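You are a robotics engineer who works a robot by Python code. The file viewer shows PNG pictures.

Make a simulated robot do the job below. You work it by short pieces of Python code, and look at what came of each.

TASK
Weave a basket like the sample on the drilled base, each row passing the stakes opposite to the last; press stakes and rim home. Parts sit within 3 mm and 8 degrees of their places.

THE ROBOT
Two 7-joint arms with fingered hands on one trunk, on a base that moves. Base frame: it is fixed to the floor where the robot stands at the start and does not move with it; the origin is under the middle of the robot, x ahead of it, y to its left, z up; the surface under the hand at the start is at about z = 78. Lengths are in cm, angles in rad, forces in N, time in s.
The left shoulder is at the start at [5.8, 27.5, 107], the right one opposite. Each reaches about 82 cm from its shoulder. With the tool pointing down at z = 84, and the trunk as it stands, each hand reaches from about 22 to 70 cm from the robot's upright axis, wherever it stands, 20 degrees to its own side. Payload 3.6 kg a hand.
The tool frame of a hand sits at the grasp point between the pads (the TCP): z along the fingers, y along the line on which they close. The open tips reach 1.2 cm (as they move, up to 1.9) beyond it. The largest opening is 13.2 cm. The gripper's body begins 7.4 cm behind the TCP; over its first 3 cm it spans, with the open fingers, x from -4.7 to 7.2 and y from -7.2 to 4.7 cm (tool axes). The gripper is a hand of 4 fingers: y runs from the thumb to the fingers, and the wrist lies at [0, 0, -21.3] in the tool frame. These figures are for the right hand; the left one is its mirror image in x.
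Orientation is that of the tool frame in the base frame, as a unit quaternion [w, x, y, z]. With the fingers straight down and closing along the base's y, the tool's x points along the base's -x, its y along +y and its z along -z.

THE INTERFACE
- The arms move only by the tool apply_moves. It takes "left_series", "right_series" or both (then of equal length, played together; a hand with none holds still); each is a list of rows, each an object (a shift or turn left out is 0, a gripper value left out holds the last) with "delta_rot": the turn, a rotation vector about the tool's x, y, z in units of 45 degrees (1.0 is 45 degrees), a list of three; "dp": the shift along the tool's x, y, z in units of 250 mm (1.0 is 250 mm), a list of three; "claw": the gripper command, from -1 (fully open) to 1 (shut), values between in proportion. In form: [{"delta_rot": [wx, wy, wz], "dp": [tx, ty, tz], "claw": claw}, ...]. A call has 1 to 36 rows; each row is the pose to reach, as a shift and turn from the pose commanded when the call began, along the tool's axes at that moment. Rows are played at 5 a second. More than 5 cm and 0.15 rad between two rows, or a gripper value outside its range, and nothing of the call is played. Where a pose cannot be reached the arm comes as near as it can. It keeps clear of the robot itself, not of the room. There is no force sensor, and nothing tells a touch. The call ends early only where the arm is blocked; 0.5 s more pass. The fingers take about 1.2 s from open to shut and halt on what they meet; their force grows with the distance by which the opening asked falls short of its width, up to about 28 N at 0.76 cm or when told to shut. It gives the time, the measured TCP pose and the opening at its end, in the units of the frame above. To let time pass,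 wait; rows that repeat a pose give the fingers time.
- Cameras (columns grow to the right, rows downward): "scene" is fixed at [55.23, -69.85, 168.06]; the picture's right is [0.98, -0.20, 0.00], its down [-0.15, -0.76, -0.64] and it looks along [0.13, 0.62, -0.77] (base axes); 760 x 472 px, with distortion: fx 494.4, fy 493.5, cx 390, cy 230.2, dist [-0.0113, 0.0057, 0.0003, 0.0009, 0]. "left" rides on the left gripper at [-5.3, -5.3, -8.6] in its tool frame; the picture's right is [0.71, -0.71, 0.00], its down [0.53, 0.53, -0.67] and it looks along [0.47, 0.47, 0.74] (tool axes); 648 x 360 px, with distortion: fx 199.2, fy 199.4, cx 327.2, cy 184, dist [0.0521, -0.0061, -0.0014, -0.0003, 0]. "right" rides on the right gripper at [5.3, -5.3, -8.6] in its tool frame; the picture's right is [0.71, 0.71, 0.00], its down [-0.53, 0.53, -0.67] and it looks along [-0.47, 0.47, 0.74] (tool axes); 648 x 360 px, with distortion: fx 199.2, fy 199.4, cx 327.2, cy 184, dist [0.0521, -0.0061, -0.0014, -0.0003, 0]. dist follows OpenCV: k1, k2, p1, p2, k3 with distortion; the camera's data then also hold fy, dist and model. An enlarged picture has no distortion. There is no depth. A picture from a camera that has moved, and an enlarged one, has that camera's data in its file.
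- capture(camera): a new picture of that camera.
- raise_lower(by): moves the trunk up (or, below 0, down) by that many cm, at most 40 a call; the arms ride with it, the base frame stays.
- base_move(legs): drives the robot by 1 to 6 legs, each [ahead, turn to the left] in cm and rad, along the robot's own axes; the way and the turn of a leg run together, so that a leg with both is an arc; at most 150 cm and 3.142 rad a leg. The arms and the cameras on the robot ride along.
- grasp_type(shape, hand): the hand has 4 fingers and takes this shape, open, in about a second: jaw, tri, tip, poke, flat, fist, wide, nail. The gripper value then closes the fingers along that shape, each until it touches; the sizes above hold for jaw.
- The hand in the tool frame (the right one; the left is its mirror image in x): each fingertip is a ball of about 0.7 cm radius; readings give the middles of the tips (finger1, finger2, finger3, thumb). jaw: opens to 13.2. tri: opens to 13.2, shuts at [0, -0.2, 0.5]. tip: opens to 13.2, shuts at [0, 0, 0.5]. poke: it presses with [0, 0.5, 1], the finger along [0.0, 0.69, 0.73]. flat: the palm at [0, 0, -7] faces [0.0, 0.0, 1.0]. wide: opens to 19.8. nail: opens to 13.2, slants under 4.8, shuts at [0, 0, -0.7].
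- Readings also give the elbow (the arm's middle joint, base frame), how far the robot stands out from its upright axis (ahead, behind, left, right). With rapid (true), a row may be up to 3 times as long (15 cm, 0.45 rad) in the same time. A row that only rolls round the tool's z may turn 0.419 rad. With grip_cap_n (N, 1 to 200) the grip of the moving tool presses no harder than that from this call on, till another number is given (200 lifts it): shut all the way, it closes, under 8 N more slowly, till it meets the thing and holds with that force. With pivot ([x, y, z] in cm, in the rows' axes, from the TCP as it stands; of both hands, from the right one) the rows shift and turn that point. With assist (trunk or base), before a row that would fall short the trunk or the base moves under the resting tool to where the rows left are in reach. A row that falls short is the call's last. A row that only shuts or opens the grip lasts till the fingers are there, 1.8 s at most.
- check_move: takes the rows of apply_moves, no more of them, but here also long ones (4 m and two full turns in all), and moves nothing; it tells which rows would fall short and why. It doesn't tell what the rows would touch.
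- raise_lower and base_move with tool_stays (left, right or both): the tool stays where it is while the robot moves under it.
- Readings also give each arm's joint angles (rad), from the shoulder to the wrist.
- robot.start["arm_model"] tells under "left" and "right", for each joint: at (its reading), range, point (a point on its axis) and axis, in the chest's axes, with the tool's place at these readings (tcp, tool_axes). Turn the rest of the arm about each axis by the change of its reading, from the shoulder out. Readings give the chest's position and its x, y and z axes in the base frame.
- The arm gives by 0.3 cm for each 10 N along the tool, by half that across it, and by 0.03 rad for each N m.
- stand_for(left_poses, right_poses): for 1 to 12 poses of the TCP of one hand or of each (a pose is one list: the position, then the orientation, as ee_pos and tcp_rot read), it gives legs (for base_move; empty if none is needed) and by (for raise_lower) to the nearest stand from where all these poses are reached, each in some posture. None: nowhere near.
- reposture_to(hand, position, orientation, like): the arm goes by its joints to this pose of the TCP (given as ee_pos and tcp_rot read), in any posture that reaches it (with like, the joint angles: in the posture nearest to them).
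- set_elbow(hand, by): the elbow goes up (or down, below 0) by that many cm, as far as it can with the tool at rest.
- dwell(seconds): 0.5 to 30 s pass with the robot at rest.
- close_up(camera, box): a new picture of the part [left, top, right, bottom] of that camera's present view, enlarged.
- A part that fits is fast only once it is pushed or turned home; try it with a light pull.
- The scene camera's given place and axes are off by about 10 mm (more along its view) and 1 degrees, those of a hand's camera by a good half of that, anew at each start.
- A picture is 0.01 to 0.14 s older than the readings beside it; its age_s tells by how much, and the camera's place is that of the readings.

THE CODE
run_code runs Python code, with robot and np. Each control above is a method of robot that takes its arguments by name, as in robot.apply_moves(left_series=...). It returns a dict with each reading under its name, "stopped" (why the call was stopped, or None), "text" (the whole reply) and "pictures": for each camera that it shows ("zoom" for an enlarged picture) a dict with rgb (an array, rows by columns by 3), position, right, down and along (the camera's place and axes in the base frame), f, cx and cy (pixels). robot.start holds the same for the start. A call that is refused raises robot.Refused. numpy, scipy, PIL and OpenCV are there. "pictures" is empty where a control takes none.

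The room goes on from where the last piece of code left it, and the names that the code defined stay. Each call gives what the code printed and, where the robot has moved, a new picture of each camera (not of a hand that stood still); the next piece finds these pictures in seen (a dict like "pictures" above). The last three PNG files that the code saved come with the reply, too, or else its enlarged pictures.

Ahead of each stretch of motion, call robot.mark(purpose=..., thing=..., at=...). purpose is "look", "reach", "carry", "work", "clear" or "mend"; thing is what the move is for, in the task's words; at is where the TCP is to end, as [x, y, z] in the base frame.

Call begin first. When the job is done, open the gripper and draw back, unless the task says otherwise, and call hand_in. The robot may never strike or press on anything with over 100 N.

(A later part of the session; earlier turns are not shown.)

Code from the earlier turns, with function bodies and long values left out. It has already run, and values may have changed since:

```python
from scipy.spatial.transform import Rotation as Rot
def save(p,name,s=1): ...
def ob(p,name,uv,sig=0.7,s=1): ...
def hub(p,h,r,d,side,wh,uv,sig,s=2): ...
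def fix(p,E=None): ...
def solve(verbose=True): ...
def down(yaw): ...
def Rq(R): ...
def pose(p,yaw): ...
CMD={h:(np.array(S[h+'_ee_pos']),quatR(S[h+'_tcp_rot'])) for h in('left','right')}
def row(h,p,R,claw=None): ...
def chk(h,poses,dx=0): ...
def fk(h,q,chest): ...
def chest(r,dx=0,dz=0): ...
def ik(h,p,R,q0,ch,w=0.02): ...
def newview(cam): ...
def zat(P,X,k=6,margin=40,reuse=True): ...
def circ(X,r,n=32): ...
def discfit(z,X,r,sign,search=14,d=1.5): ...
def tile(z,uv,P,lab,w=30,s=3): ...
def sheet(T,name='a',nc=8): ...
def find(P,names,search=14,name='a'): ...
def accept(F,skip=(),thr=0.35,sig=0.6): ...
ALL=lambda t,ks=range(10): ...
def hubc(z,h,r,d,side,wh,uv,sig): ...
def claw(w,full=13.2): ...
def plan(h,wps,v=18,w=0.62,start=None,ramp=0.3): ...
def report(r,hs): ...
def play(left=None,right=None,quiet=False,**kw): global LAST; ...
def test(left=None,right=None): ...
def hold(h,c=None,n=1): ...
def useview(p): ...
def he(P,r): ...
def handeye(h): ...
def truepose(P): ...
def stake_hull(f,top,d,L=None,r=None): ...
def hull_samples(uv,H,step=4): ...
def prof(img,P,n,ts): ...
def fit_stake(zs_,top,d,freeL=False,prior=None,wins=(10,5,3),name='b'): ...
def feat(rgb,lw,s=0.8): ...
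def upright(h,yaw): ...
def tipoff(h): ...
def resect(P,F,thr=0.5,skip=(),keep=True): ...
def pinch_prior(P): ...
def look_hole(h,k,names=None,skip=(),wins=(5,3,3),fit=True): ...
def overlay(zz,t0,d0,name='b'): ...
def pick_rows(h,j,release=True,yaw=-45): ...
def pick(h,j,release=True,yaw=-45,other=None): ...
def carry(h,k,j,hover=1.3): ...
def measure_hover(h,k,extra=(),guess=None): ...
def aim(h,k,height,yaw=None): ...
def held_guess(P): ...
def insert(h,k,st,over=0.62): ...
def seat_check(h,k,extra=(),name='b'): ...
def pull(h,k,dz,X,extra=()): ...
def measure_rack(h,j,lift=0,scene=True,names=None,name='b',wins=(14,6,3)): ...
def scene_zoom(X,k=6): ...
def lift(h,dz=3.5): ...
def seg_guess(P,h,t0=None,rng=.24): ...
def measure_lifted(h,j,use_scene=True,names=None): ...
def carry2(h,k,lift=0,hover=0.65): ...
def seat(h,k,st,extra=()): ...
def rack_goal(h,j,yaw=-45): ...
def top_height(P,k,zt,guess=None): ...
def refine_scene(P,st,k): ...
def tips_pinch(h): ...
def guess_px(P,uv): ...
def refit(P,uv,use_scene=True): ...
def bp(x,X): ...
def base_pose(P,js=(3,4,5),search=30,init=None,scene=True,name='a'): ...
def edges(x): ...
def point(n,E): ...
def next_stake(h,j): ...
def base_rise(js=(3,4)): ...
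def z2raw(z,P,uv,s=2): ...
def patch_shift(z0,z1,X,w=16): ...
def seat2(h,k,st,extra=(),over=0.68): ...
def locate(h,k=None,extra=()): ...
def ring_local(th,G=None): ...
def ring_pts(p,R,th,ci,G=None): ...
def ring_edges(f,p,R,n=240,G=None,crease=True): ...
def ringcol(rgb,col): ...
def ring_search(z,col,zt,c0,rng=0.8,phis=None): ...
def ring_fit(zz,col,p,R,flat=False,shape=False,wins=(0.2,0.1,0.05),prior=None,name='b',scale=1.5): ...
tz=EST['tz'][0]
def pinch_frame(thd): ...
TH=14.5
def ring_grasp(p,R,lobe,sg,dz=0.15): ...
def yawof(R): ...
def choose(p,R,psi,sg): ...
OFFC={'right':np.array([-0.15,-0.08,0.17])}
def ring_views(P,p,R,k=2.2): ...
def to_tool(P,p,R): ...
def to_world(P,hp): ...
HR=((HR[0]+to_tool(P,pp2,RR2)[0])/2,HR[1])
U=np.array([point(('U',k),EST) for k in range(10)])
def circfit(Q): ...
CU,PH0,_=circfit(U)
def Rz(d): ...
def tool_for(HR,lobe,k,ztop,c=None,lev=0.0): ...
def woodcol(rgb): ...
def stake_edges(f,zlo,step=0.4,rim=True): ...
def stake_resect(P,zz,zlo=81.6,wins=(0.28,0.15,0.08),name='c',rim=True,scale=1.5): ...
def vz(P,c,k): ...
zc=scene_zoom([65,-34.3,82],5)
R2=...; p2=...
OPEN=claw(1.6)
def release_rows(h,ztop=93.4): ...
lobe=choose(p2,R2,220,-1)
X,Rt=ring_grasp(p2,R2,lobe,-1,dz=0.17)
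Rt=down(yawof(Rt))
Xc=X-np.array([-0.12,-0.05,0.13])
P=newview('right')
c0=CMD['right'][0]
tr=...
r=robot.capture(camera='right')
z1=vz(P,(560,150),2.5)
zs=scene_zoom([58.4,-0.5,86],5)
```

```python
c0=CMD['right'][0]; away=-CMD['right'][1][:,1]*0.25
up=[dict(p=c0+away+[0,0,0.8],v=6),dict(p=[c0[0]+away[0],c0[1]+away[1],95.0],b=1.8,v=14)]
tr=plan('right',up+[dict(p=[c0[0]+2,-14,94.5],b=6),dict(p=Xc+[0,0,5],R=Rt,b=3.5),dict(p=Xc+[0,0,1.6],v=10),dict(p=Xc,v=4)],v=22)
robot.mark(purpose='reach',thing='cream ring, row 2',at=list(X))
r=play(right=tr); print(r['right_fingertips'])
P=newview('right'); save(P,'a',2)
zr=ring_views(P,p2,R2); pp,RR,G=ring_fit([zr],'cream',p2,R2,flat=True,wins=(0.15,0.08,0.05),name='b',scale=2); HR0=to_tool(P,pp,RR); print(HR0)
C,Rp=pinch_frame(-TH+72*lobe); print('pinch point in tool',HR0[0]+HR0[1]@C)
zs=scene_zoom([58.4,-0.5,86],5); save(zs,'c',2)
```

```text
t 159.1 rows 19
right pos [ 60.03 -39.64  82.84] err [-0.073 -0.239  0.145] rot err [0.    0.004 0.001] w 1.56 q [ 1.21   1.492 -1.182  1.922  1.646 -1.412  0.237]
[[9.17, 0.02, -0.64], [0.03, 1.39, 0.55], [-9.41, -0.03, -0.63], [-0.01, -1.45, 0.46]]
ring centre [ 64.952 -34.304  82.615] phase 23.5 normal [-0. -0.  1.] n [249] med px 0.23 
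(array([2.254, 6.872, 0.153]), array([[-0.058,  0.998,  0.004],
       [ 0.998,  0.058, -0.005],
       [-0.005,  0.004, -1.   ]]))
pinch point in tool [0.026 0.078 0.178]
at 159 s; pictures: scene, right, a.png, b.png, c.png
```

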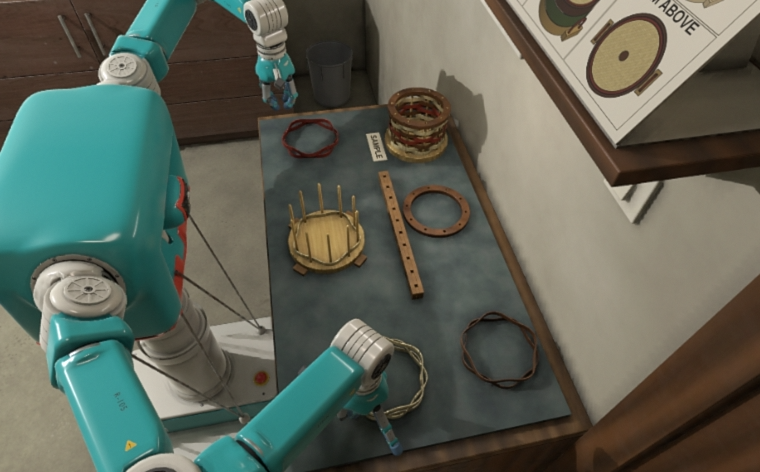

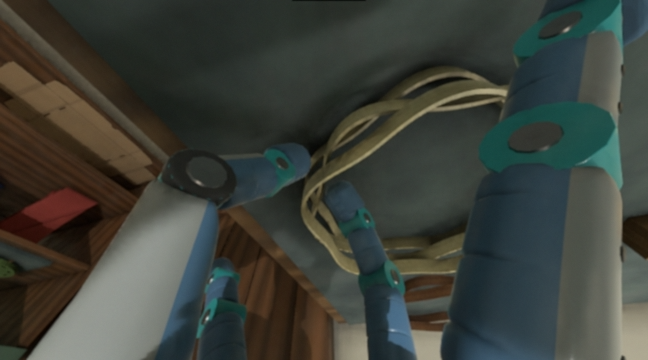

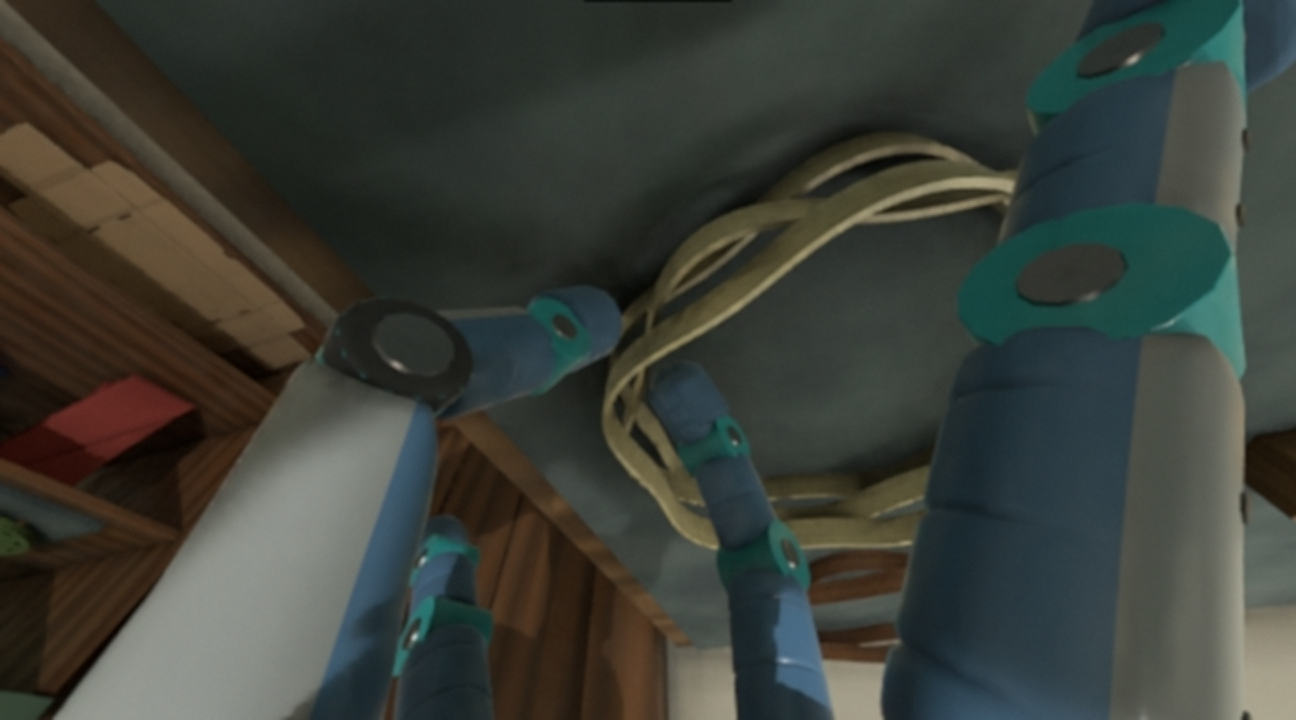

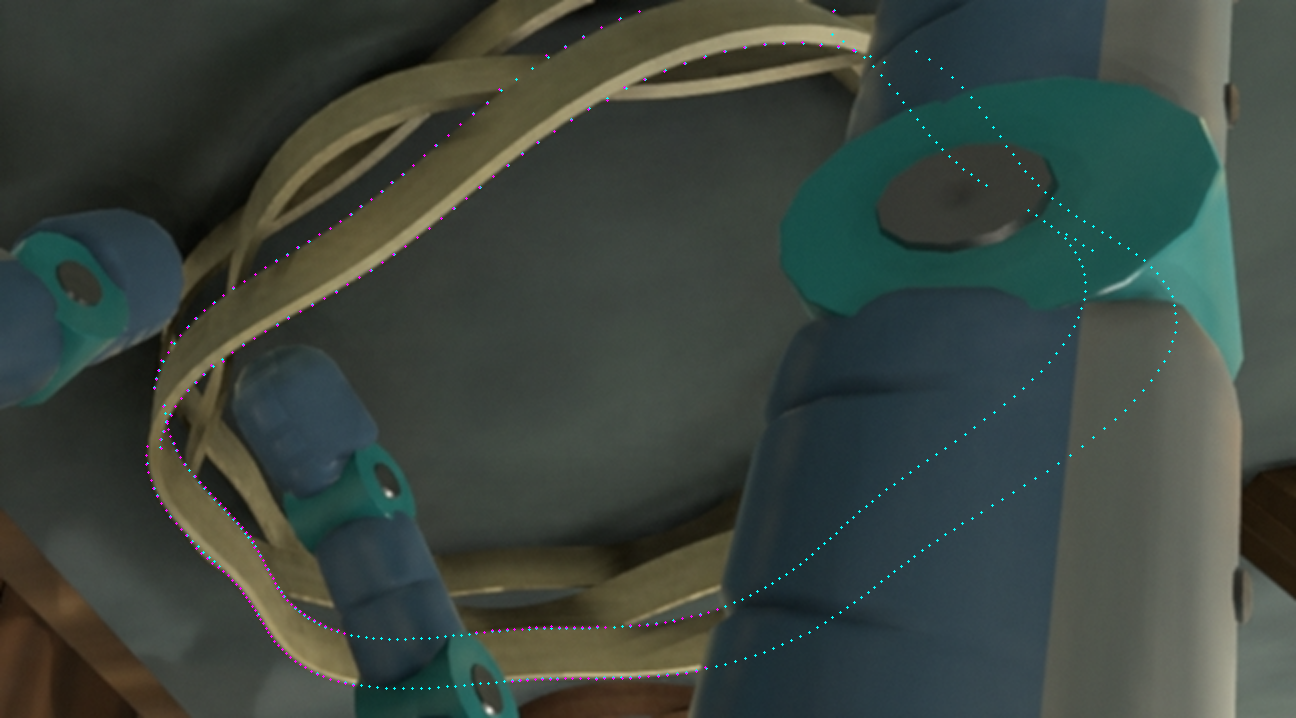

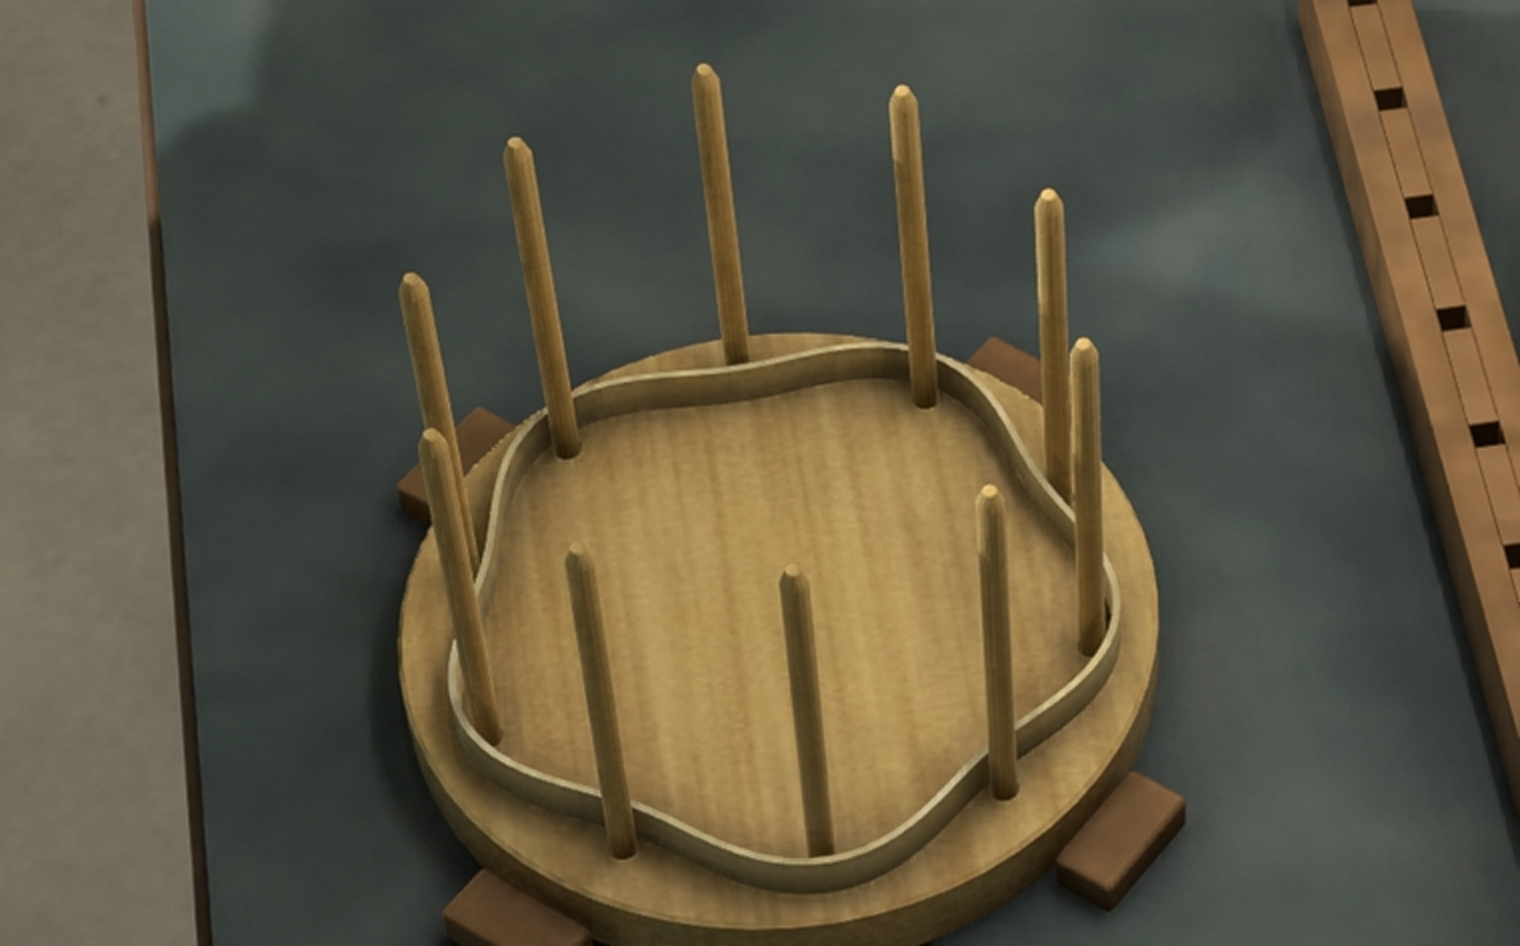

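```python
HRN={-1:(HR[0].copy(),HR[1]@Rz(144))}   # pinched lobe = lobe 0
def carry_rows(h,k,sg,via,ztop=93.25,v=20):
    tp,tR=tool_for(HRN[sg],0,k,ztop); off=OFFC[h]; c0=CMD[h][0]; e=tp-off
    d=c0[:2]-e[:2]; d/=np.linalg.norm(d)
    return plan(h,[dict(p=c0+[0,0,1.0],v=5),dict(p=c0+[0,0,4.0],v=12,b=2),dict(p=via,b=6),dict(p=e+np.r_[d*6,0.7],R=tR,b=5),dict(p=e,v=10)],v=v),tp
OFFC['right']=np.array([-0.16,0.0,0.15])
robot.mark(purpose='reach',thing='cream ring, row 2',at=list(X))
r=play(right=hold('right',1.0,1),grip_cap_n=7); print(r['right_fingertips'])
tr,tp=carry_rows('right',9,-1,[58.6,-31,94.5])
for a in tr: print(a[0],round(yawof(a[1])),(a[0]+a[1]@HRN[-1][0])-[0,0,1.1])
print(test(right=tr))
```

```text
t 160.2 rows 1
right pos [ 60.   -39.63  82.86] err [-0.103 -0.229  0.165] rot err [0.    0.004 0.001] w 0.0 q [ 1.21   1.494 -1.182  1.923  1.646 -1.412  0.239]
[[9.06, -0.04, -0.54], [0.1, 0.53, 0.53], [-9.31, -0.01, -0.67], [0.04, -0.64, 0.53]]
[ 60.103 -39.401  83.018] -63 [ 65.161 -34.528  81.568]
[ 60.103 -39.401  84.206] -63 [ 65.161 -34.528  82.756]
[ 60.059 -39.158  86.503] -63 [ 65.117 -34.284  85.053]
[ 59.604 -36.612  89.286] -63 [ 64.662 -31.738  87.836]
[ 59.081 -33.719  91.817] -63 [ 64.139 -28.845  90.367]
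[ 58.435 -30.35   93.606] -63 [ 63.499 -25.482  92.156]
[ 57.683 -26.632  94.371] -64 [ 62.821 -21.843  92.92 ]
[ 56.889 -22.833  94.358] -65 [ 62.096 -18.119  92.908]
[ 56.093 -19.034  94.291] -66 [ 61.368 -14.397  92.841]
[ 55.297 -15.235  94.225] -67 [ 60.639 -10.675  92.775]
[ 54.506 -11.437  94.109] -68 [59.913 -6.954 92.659]
[54.065 -9.277 93.941] -68 [59.481 -4.806 92.491]
[53.684 -7.386 93.731] -68 [59.101 -2.914 92.281]
[53.337 -5.653 93.525] -68 [58.754 -1.181 92.075]
[53.211 -5.023 93.45 ] -68 [58.627 -0.551 92.   ]
True
at 160 s; pictures: scene, right
```

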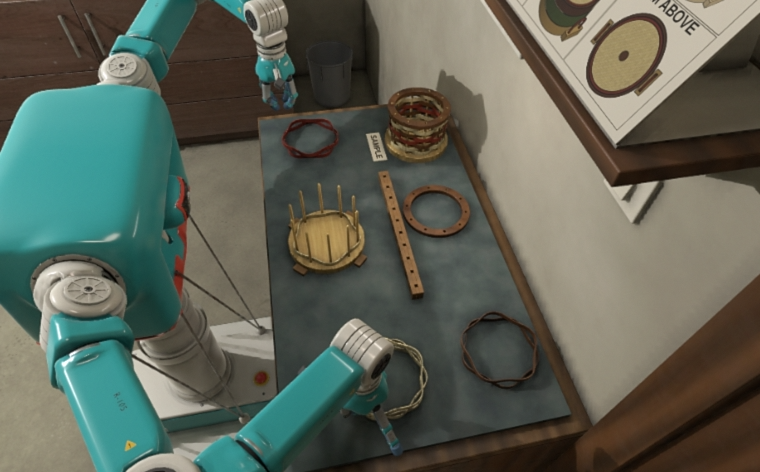

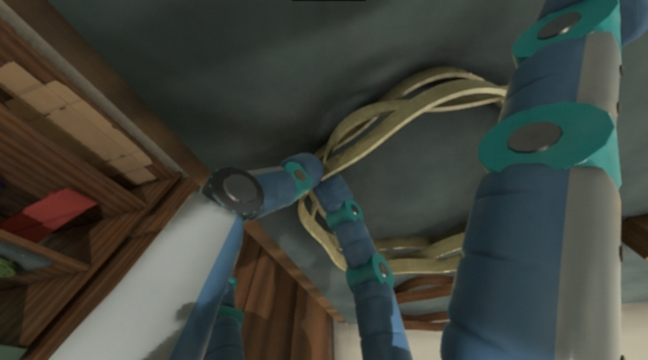

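```python
def hover_fit(h,col,sg,k,zlo,centres=None):
    global P,HR
    P=newview(h); cs=centres or ([(390,95),(385,205)] if h=='right' else [(258,95),(263,205)])
    zz=[vz(P,c,3) for c in cs]
    tp,tR=stake_resect(P,zz,zlo=zlo,name='c')
    p0,R0=to_world(P,HRN[sg]); zr=ring_views(P,p0,R0)
    pp,RR,G=ring_fit([zr],col,p0,R0,wins=(0.25,0.12,0.06),name='b',scale=2); HR=to_tool(P,pp,RR)
    print('in hand',HR[0],'before',HRN[sg][0],'turn',Rot.from_matrix(HR[1]@HRN[sg][1].T).as_rotvec())
    d=(pp-0.55*RR[:,2])[:2]-CU; dph=(np.degrees(np.arctan2(RR[1,0],RR[0,0]))-(PH0+36*k)+180)%360-180
    print('off centre',d,'phase err %.2f'%dph); print('stakes in tool',np.round(((U-tp)@tR)[np.argsort(np.abs(((U-tp)@tR)[:,1]))[:4]],2).tolist())
    return pp,RR,d,dph
tr,tp=carry_rows('right',9,-1,[58.6,-31,95.0],ztop=93.8)
robot.mark(purpose='carry',thing='cream ring, row 2',at=list(tp))
r=play(right=tr); print(r['right_fingertips'])
pp,RR,d,dph=hover_fit('right','cream',-1,9,82.6)
```

```text
t 163.6 rows 15
right pos [53.04 -5.08 94.1 ] err [-0.171 -0.057  0.1  ] rot err [0.003 0.005 0.004] w 0.0 q [ 1.763  0.674 -1.176  1.941  1.817 -1.632  1.264]
[[8.11, 0.01, 0.14], [0.1, 0.53, 0.53], [-7.55, 0.05, 0.39], [-0.01, -0.46, 0.53]]
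stakes: n 285 med px 0.51 V [-0.116  0.02  -0.059 -0.003 -0.003  0.002] true-cmd [-0.215 -0.094  0.111] rot [0.001 0.002 0.002]
ring centre [58.485 -0.582 93.664] phase 18.2 normal [0.039 0.036 0.999] n [270] med px 0.32 
in hand [2.096 6.805 0.439] before [2.077 6.71  0.35 ] turn [ 0.015 -0.007  0.   ]
off centre [ 0.011 -0.038] phase err 0.10
stakes in tool [[2.65, -0.2, 2.81], [-1.56, 0.83, 2.8], [6.65, 1.45, 2.81], [-4.35, 4.13, 2.79]]
at 164 s; pictures: scene, right, c.png, b.png
```

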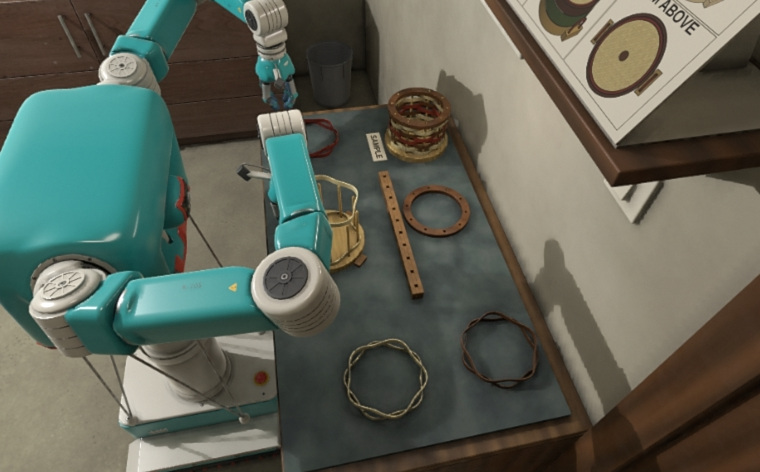

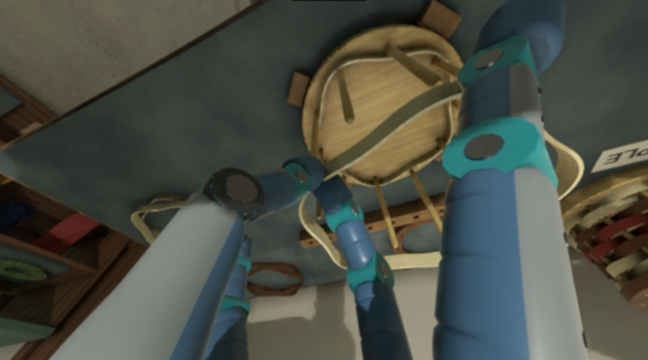

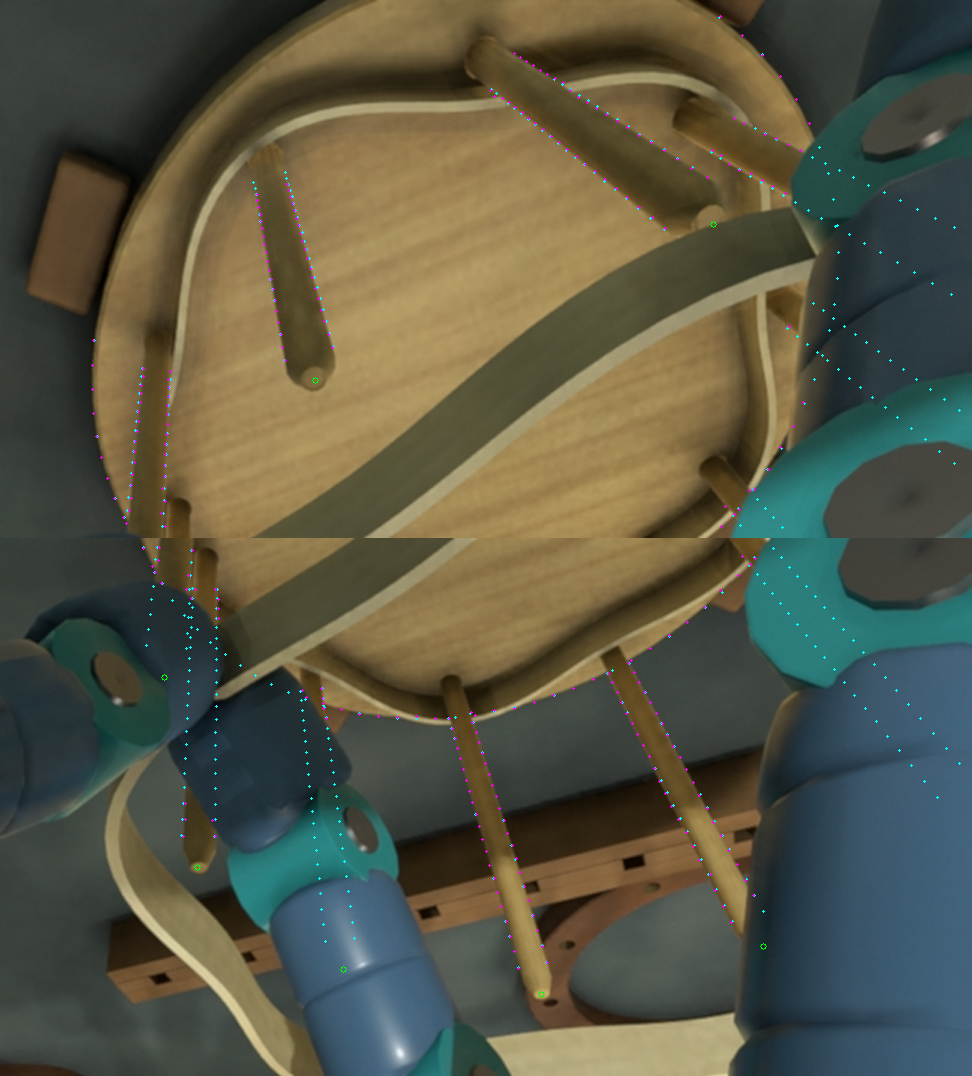

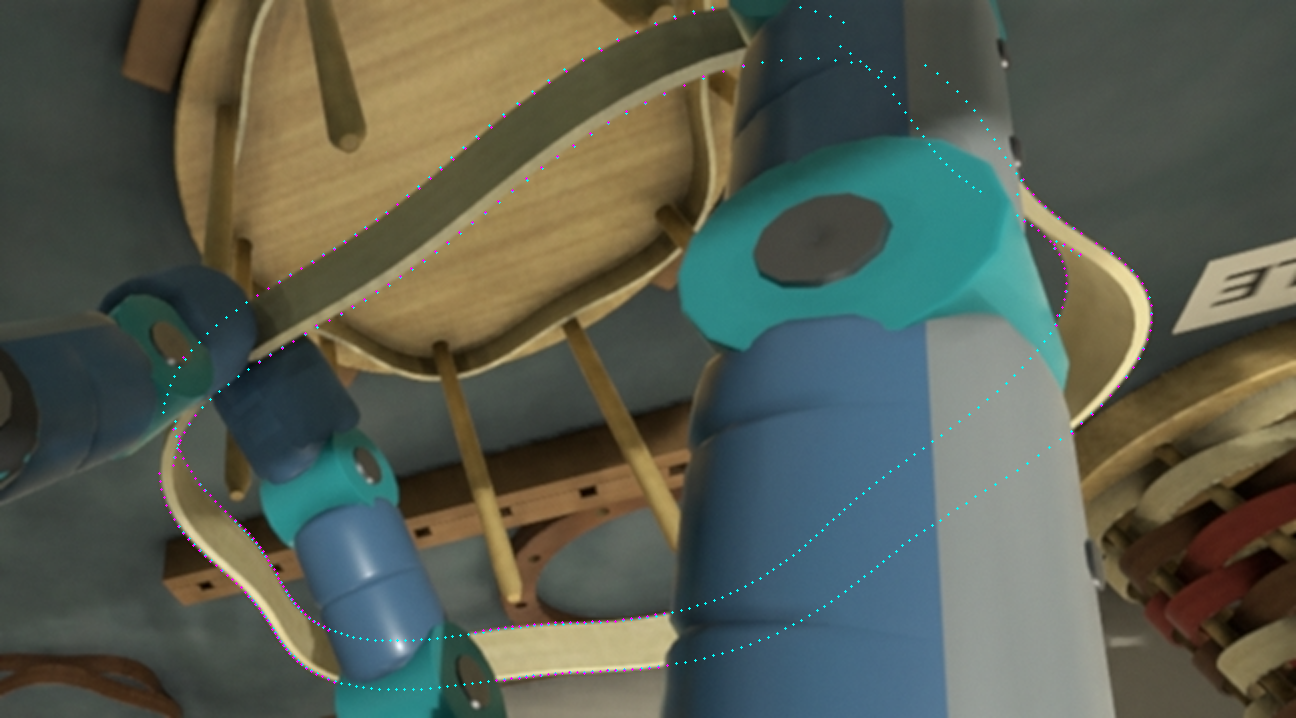

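```python
def lower_rows(h,d,dph,zend):
    c0,Rc0=CMD[h]; Rn=Rz(-dph)@Rc0 if abs(dph)>0.3 else Rc0
    mid=HR[0]-HR[1][:,2]*0.55
    p=c0+Rc0@mid-Rn@mid-np.r_[d,0]; at=lambda z:np.r_[p[:2],z]
    return plan(h,[dict(p=at(c0[2]-0.7),R=Rn,v=4),dict(p=at(91.2),v=4.5),dict(p=at(zend+1),v=8),dict(p=at(zend),v=4)]),at(zend)
tr,e=lower_rows('right',d,dph,84.8)
robot.mark(purpose='carry',thing='cream ring, row 2',at=list(e))
r=play(right=tr); print(r['right_fingertips'])
P=newview('right'); save(P,'a',2)
zb=scene_zoom([87.67,-32.77,81],5)
pb,Rb,G=ring_fit([zb],'brown',np.array([87.67,-32.77,tz+2.2]),Rz(10.3),flat=True,wins=(0.15,0.08,0.05),prior=lambda p,R:np.array([(p[2]-tz-2.2)/0.01]),name='b',scale=2)
```

```text
t 165.9 rows 10
right pos [52.91 -5.04 85.01] err [-0.29  -0.054  0.21 ] rot err [0.003 0.005 0.004] w 0.0 q [ 1.613  0.625 -1.302  1.986  1.613 -1.52   1.292]
[[8.11, 0.01, 0.14], [0.1, 0.53, 0.53], [-7.55, 0.05, 0.39], [-0.01, -0.46, 0.53]]
ring centre [ 87.685 -32.751  81.556] phase 10.2 normal [-0.    -0.001  1.   ] n [476] med px 0.27
at 166 s; pictures: scene, right, a.png, b.png
```

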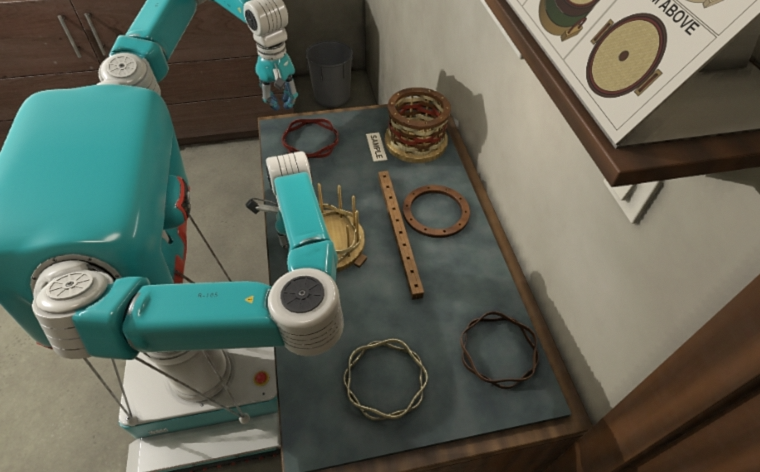

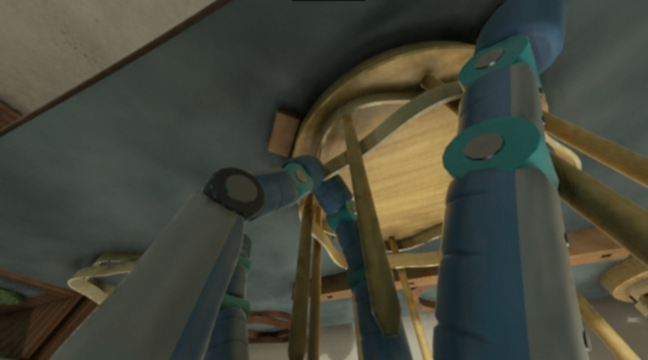

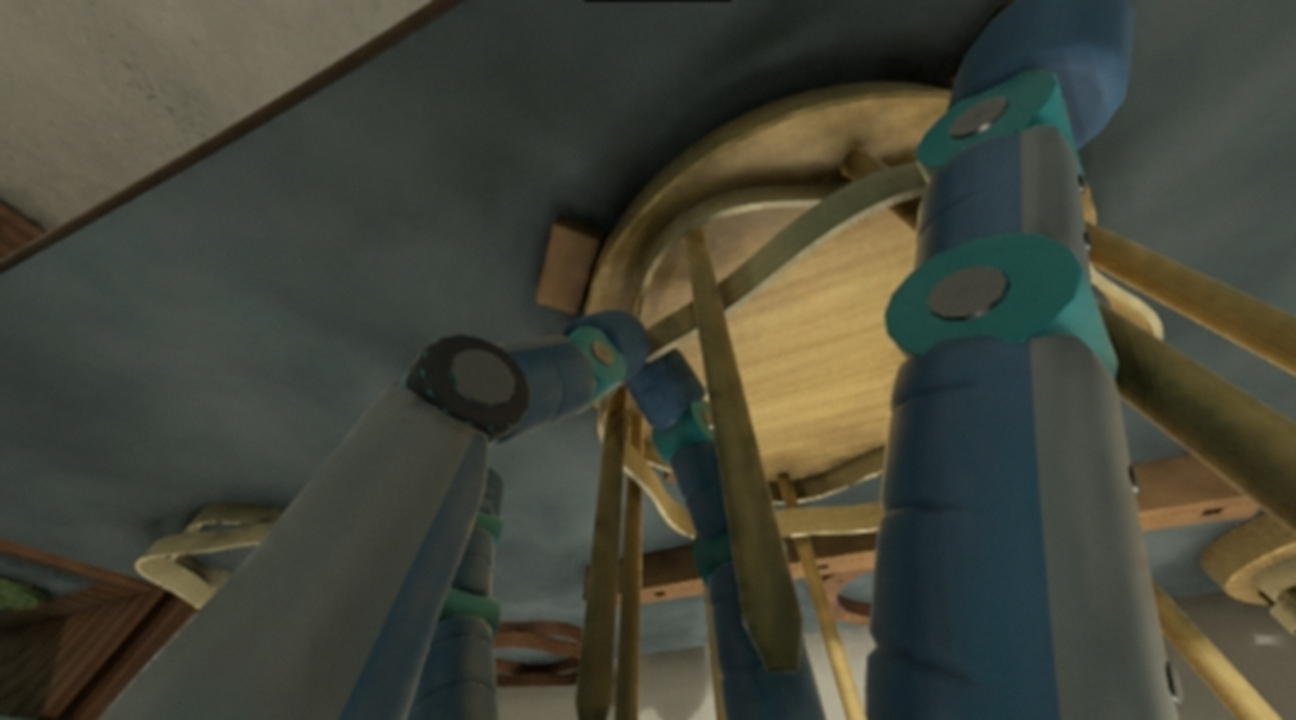

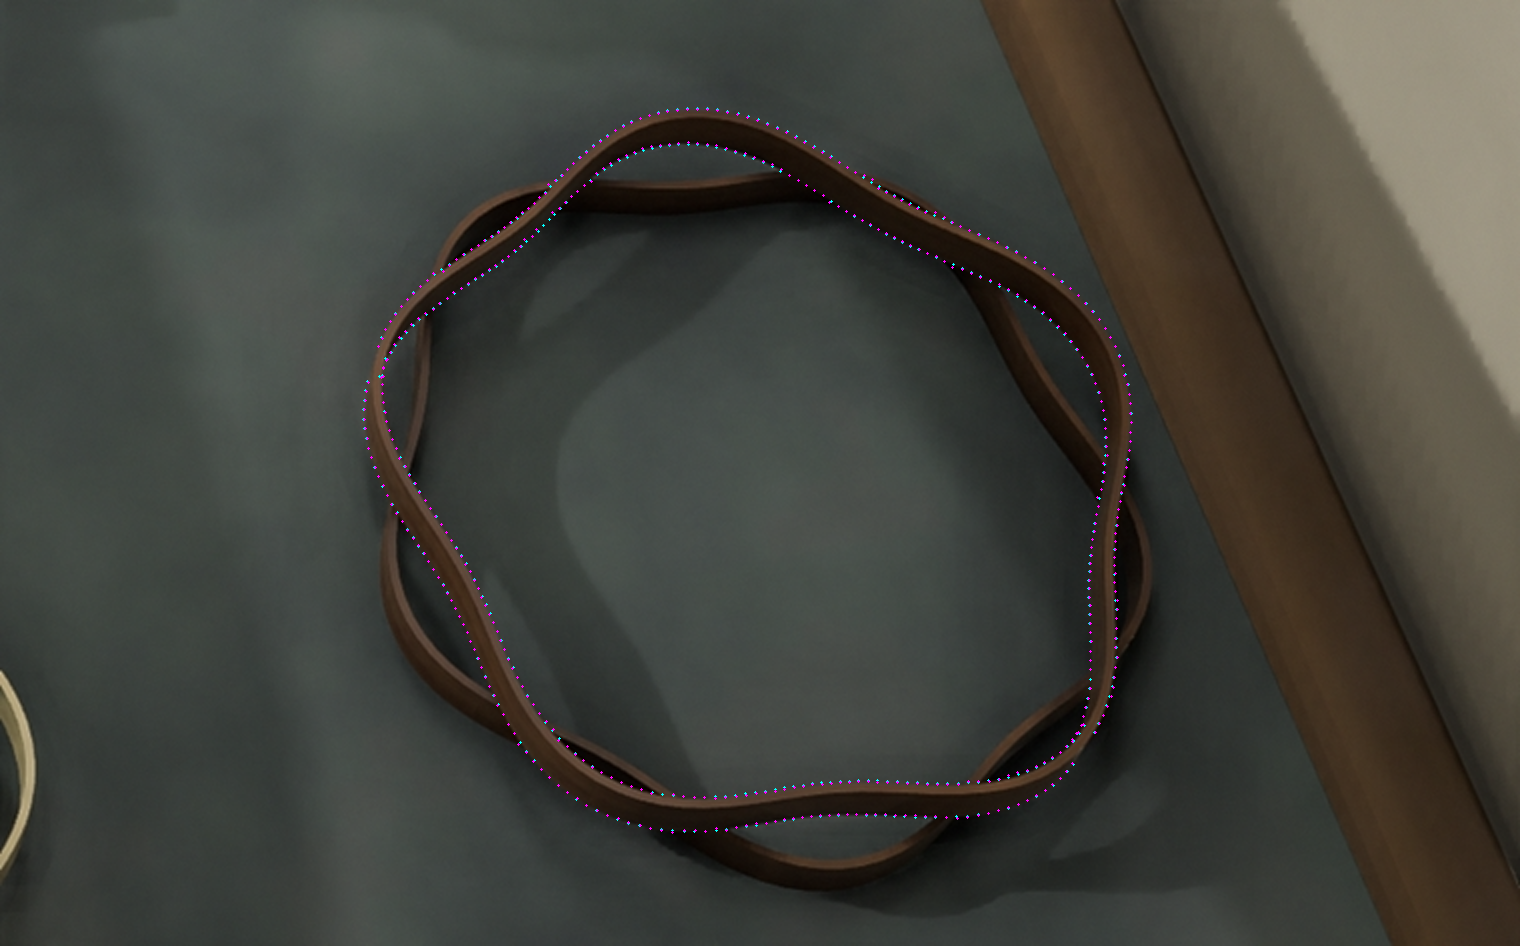

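```python
def fetch_rows(h,Xc,Rt,via,v=22,c=None):
    c0=CMD[h][0]; c=OPEN if c is None else c
    return plan(h,[dict(p=c0+[0,0,0.8],v=7),dict(p=[c0[0],c0[1],95.0],b=1.8,v=14),dict(p=via,b=6),dict(p=Xc+[0,0,5],R=Rt,b=3.5),dict(p=Xc+[0,0,1.6],v=10),dict(p=Xc,v=4)],v=v,start=(CMD[h][0],CMD[h][1],c))
for sg,psi in((-1,210),(1,170)):
    lobe=choose(pb,Rb,psi,sg); X,Rt=ring_grasp(pb,Rb,lobe,sg,dz=0.17); Rt=down(yawof(Rt)); print(sg,lobe,X,yawof(Rt))
    Xc=X-np.array([-0.12,-0.05,0.13]); tr=fetch_rows('right',Xc,Rt,[63,-17,94.5]); print(len(tr),test(right=tr))
```

```text
-1 3 [ 81.604 -36.513  81.722] -76.69927033434948
19 True
1 2 [ 80.672 -31.355  81.724] -82.81723721180384
18 True
at 166 s; pictures: scene
```

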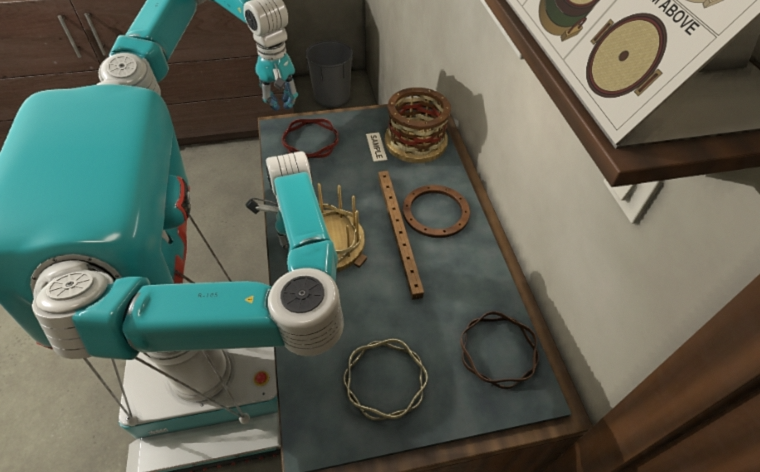

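```python
def at_ring(h,col,p,R,lobe,sg):
    global P
    P=newview(h); zr=ring_views(P,p,R); pp,RR,G=ring_fit([zr],col,p,R,flat=True,wins=(0.25,0.12,0.06),name='b',scale=2); H0=to_tool(P,pp,RR)
    C,Rp=pinch_frame(sg*TH+72*lobe); q=H0[0]+H0[1]@C; dy=np.degrees(Rot.from_matrix(H0[1]@Rp).as_rotvec()[2]); print('pinch point in tool',q,'yaw err %.1f'%dy)
    return q
lobe=choose(pb,Rb,210,-1); X,Rt=ring_grasp(pb,Rb,lobe,-1,dz=0.17); Rt=down(yawof(Rt)); Xc=X-np.array([-0.12,-0.05,0.13])+[0,0,0.35]
robot.mark(purpose='clear',thing='cream ring, row 2',at=list(CMD['right'][0]))
r=play(right=hold('right',OPEN,1),quiet=True)
robot.mark(purpose='reach',thing='brown ring, row 3',at=list(X))
r=play(right=fetch_rows('right',Xc,Rt,[63,-17,94.5])); print(r['right_fingertips'],r['chest position'])
q=at_ring('right','brown',pb,Rb,lobe,-1)
zs=scene_zoom([58.4,-0.5,86],5); save(zs,'c',2)
```

```text
t 171.6 rows 19
right pos [ 81.55 -36.55  82.06] err [-0.174 -0.087  0.118] rot err [-0.001  0.006  0.003] w 1.55 q [ 1.477  0.679 -1.21   0.499  1.532 -1.541 -0.126]
[[9.61, 0.03, -0.9], [0.05, 1.4, 0.5], [-9.6, -0.02, -0.93], [0.02, -1.47, 0.53]] [18.63, 0.04, 104.57]
ring centre [ 87.64  -32.783  81.492] phase 10.5 normal [0.001 0.    1.   ] n [273] med px 0.38 
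pinch point in tool [-0.05  0.09  0.57] yaw err 0.0
at 172 s; pictures: scene, right, b.png, c.png
```

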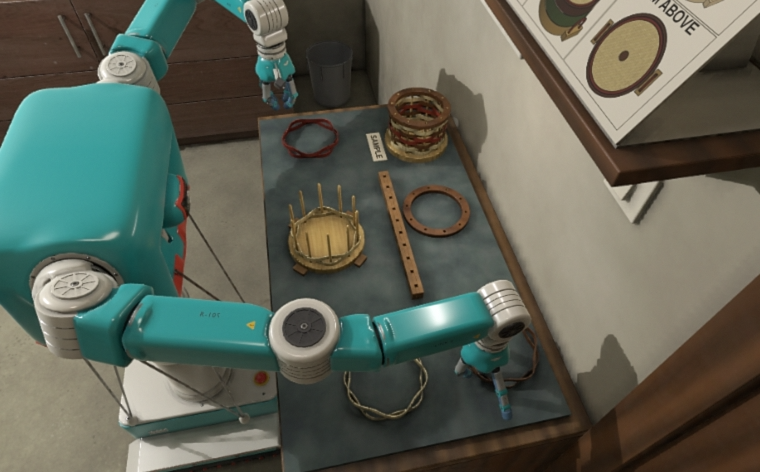

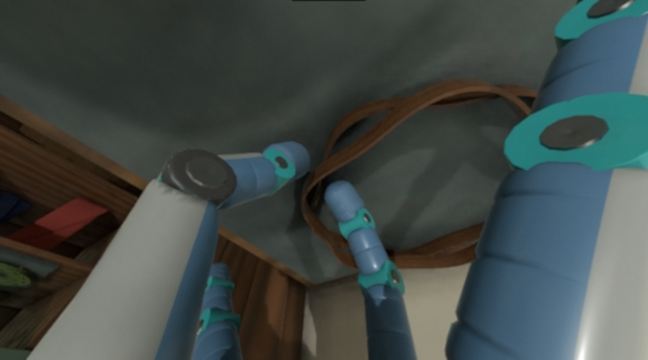

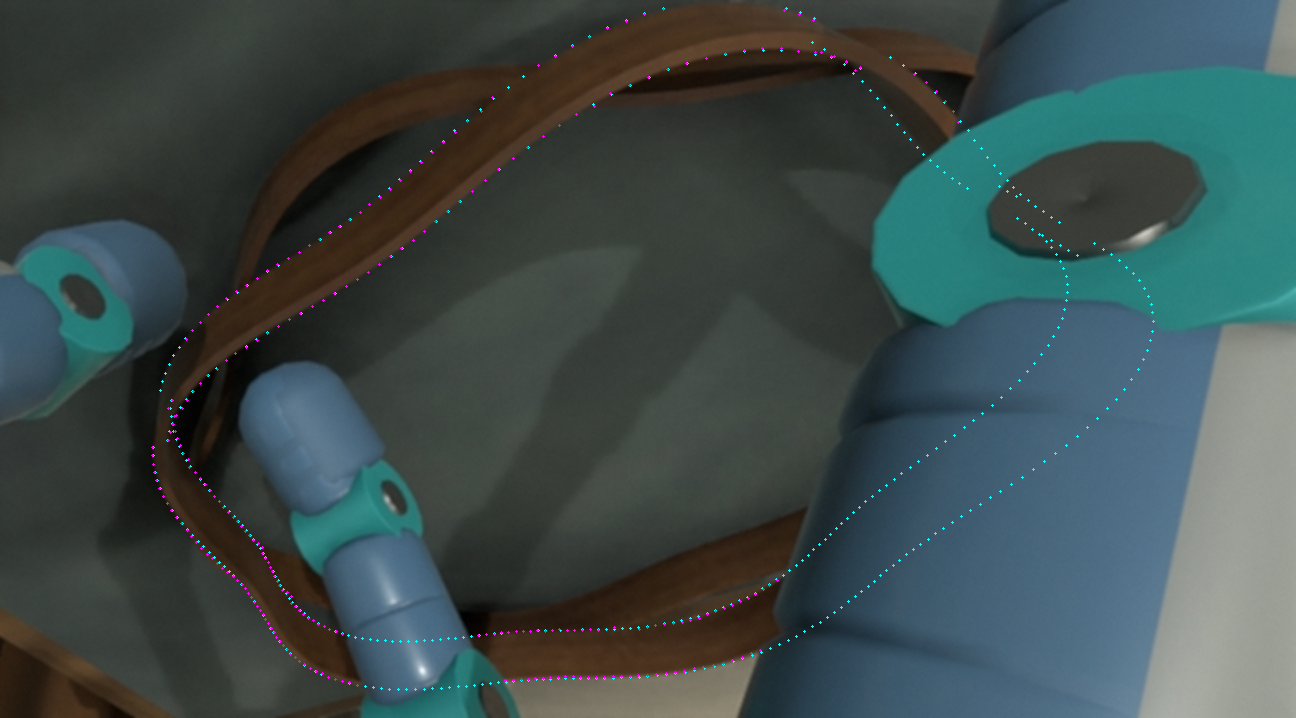

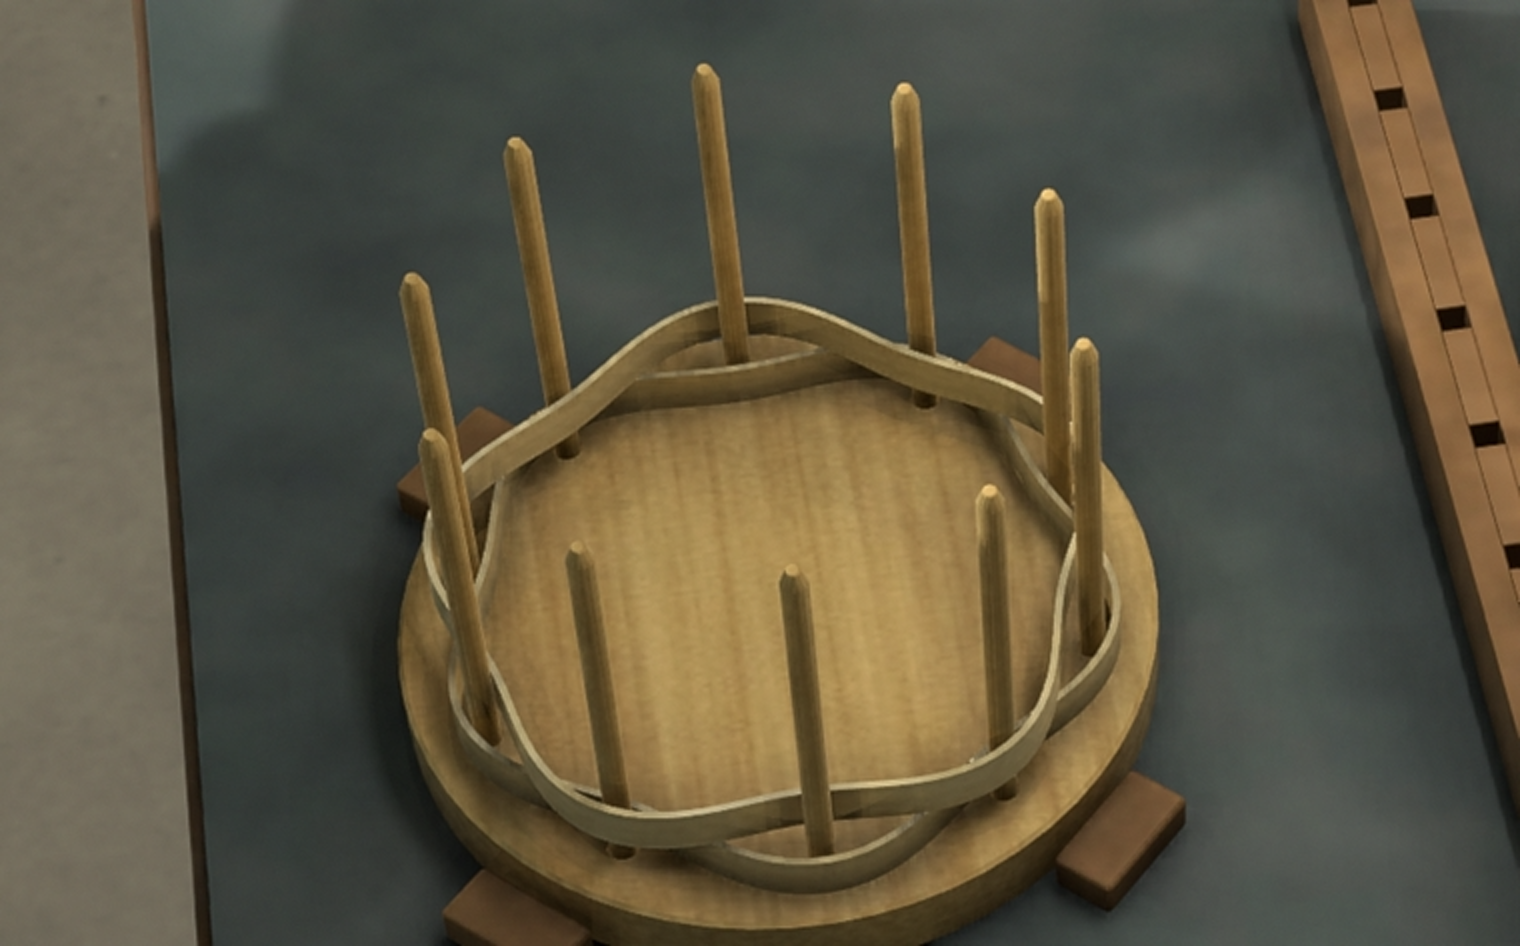

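```python
zr_=scene_zoom([58.5,34.8,81],6)
pr,Rr=ring_search(zr_,'red',tz+2.2,(58.5,34.8),rng=0.5)
pr,Rr,G=ring_fit([zr_],'red',pr,Rr,flat=True,wins=(0.12,0.07),prior=lambda p,R:np.array([(p[2]-tz-2.2)/0.01]),name='b',scale=2)
lobeL=choose(pr,Rr,205,1); XL,RtL=ring_grasp(pr,Rr,lobeL,1,dz=0.17); RtL=down(yawof(RtL)); print(lobeL,XL,yawof(RtL))
```

```text
search [ 5.279 58.5   34.6   45.   ] runner-up (other phase) [ 2.662 58.3   34.3   57.   ]
ring centre [58.517 34.642 81.548] phase 46.1 normal [ 0. -0.  1.] n [465] med px 0.27 
2 [52.018 31.659 81.72 ] -46.90963211964876
at 172 s; pictures: b.png
```

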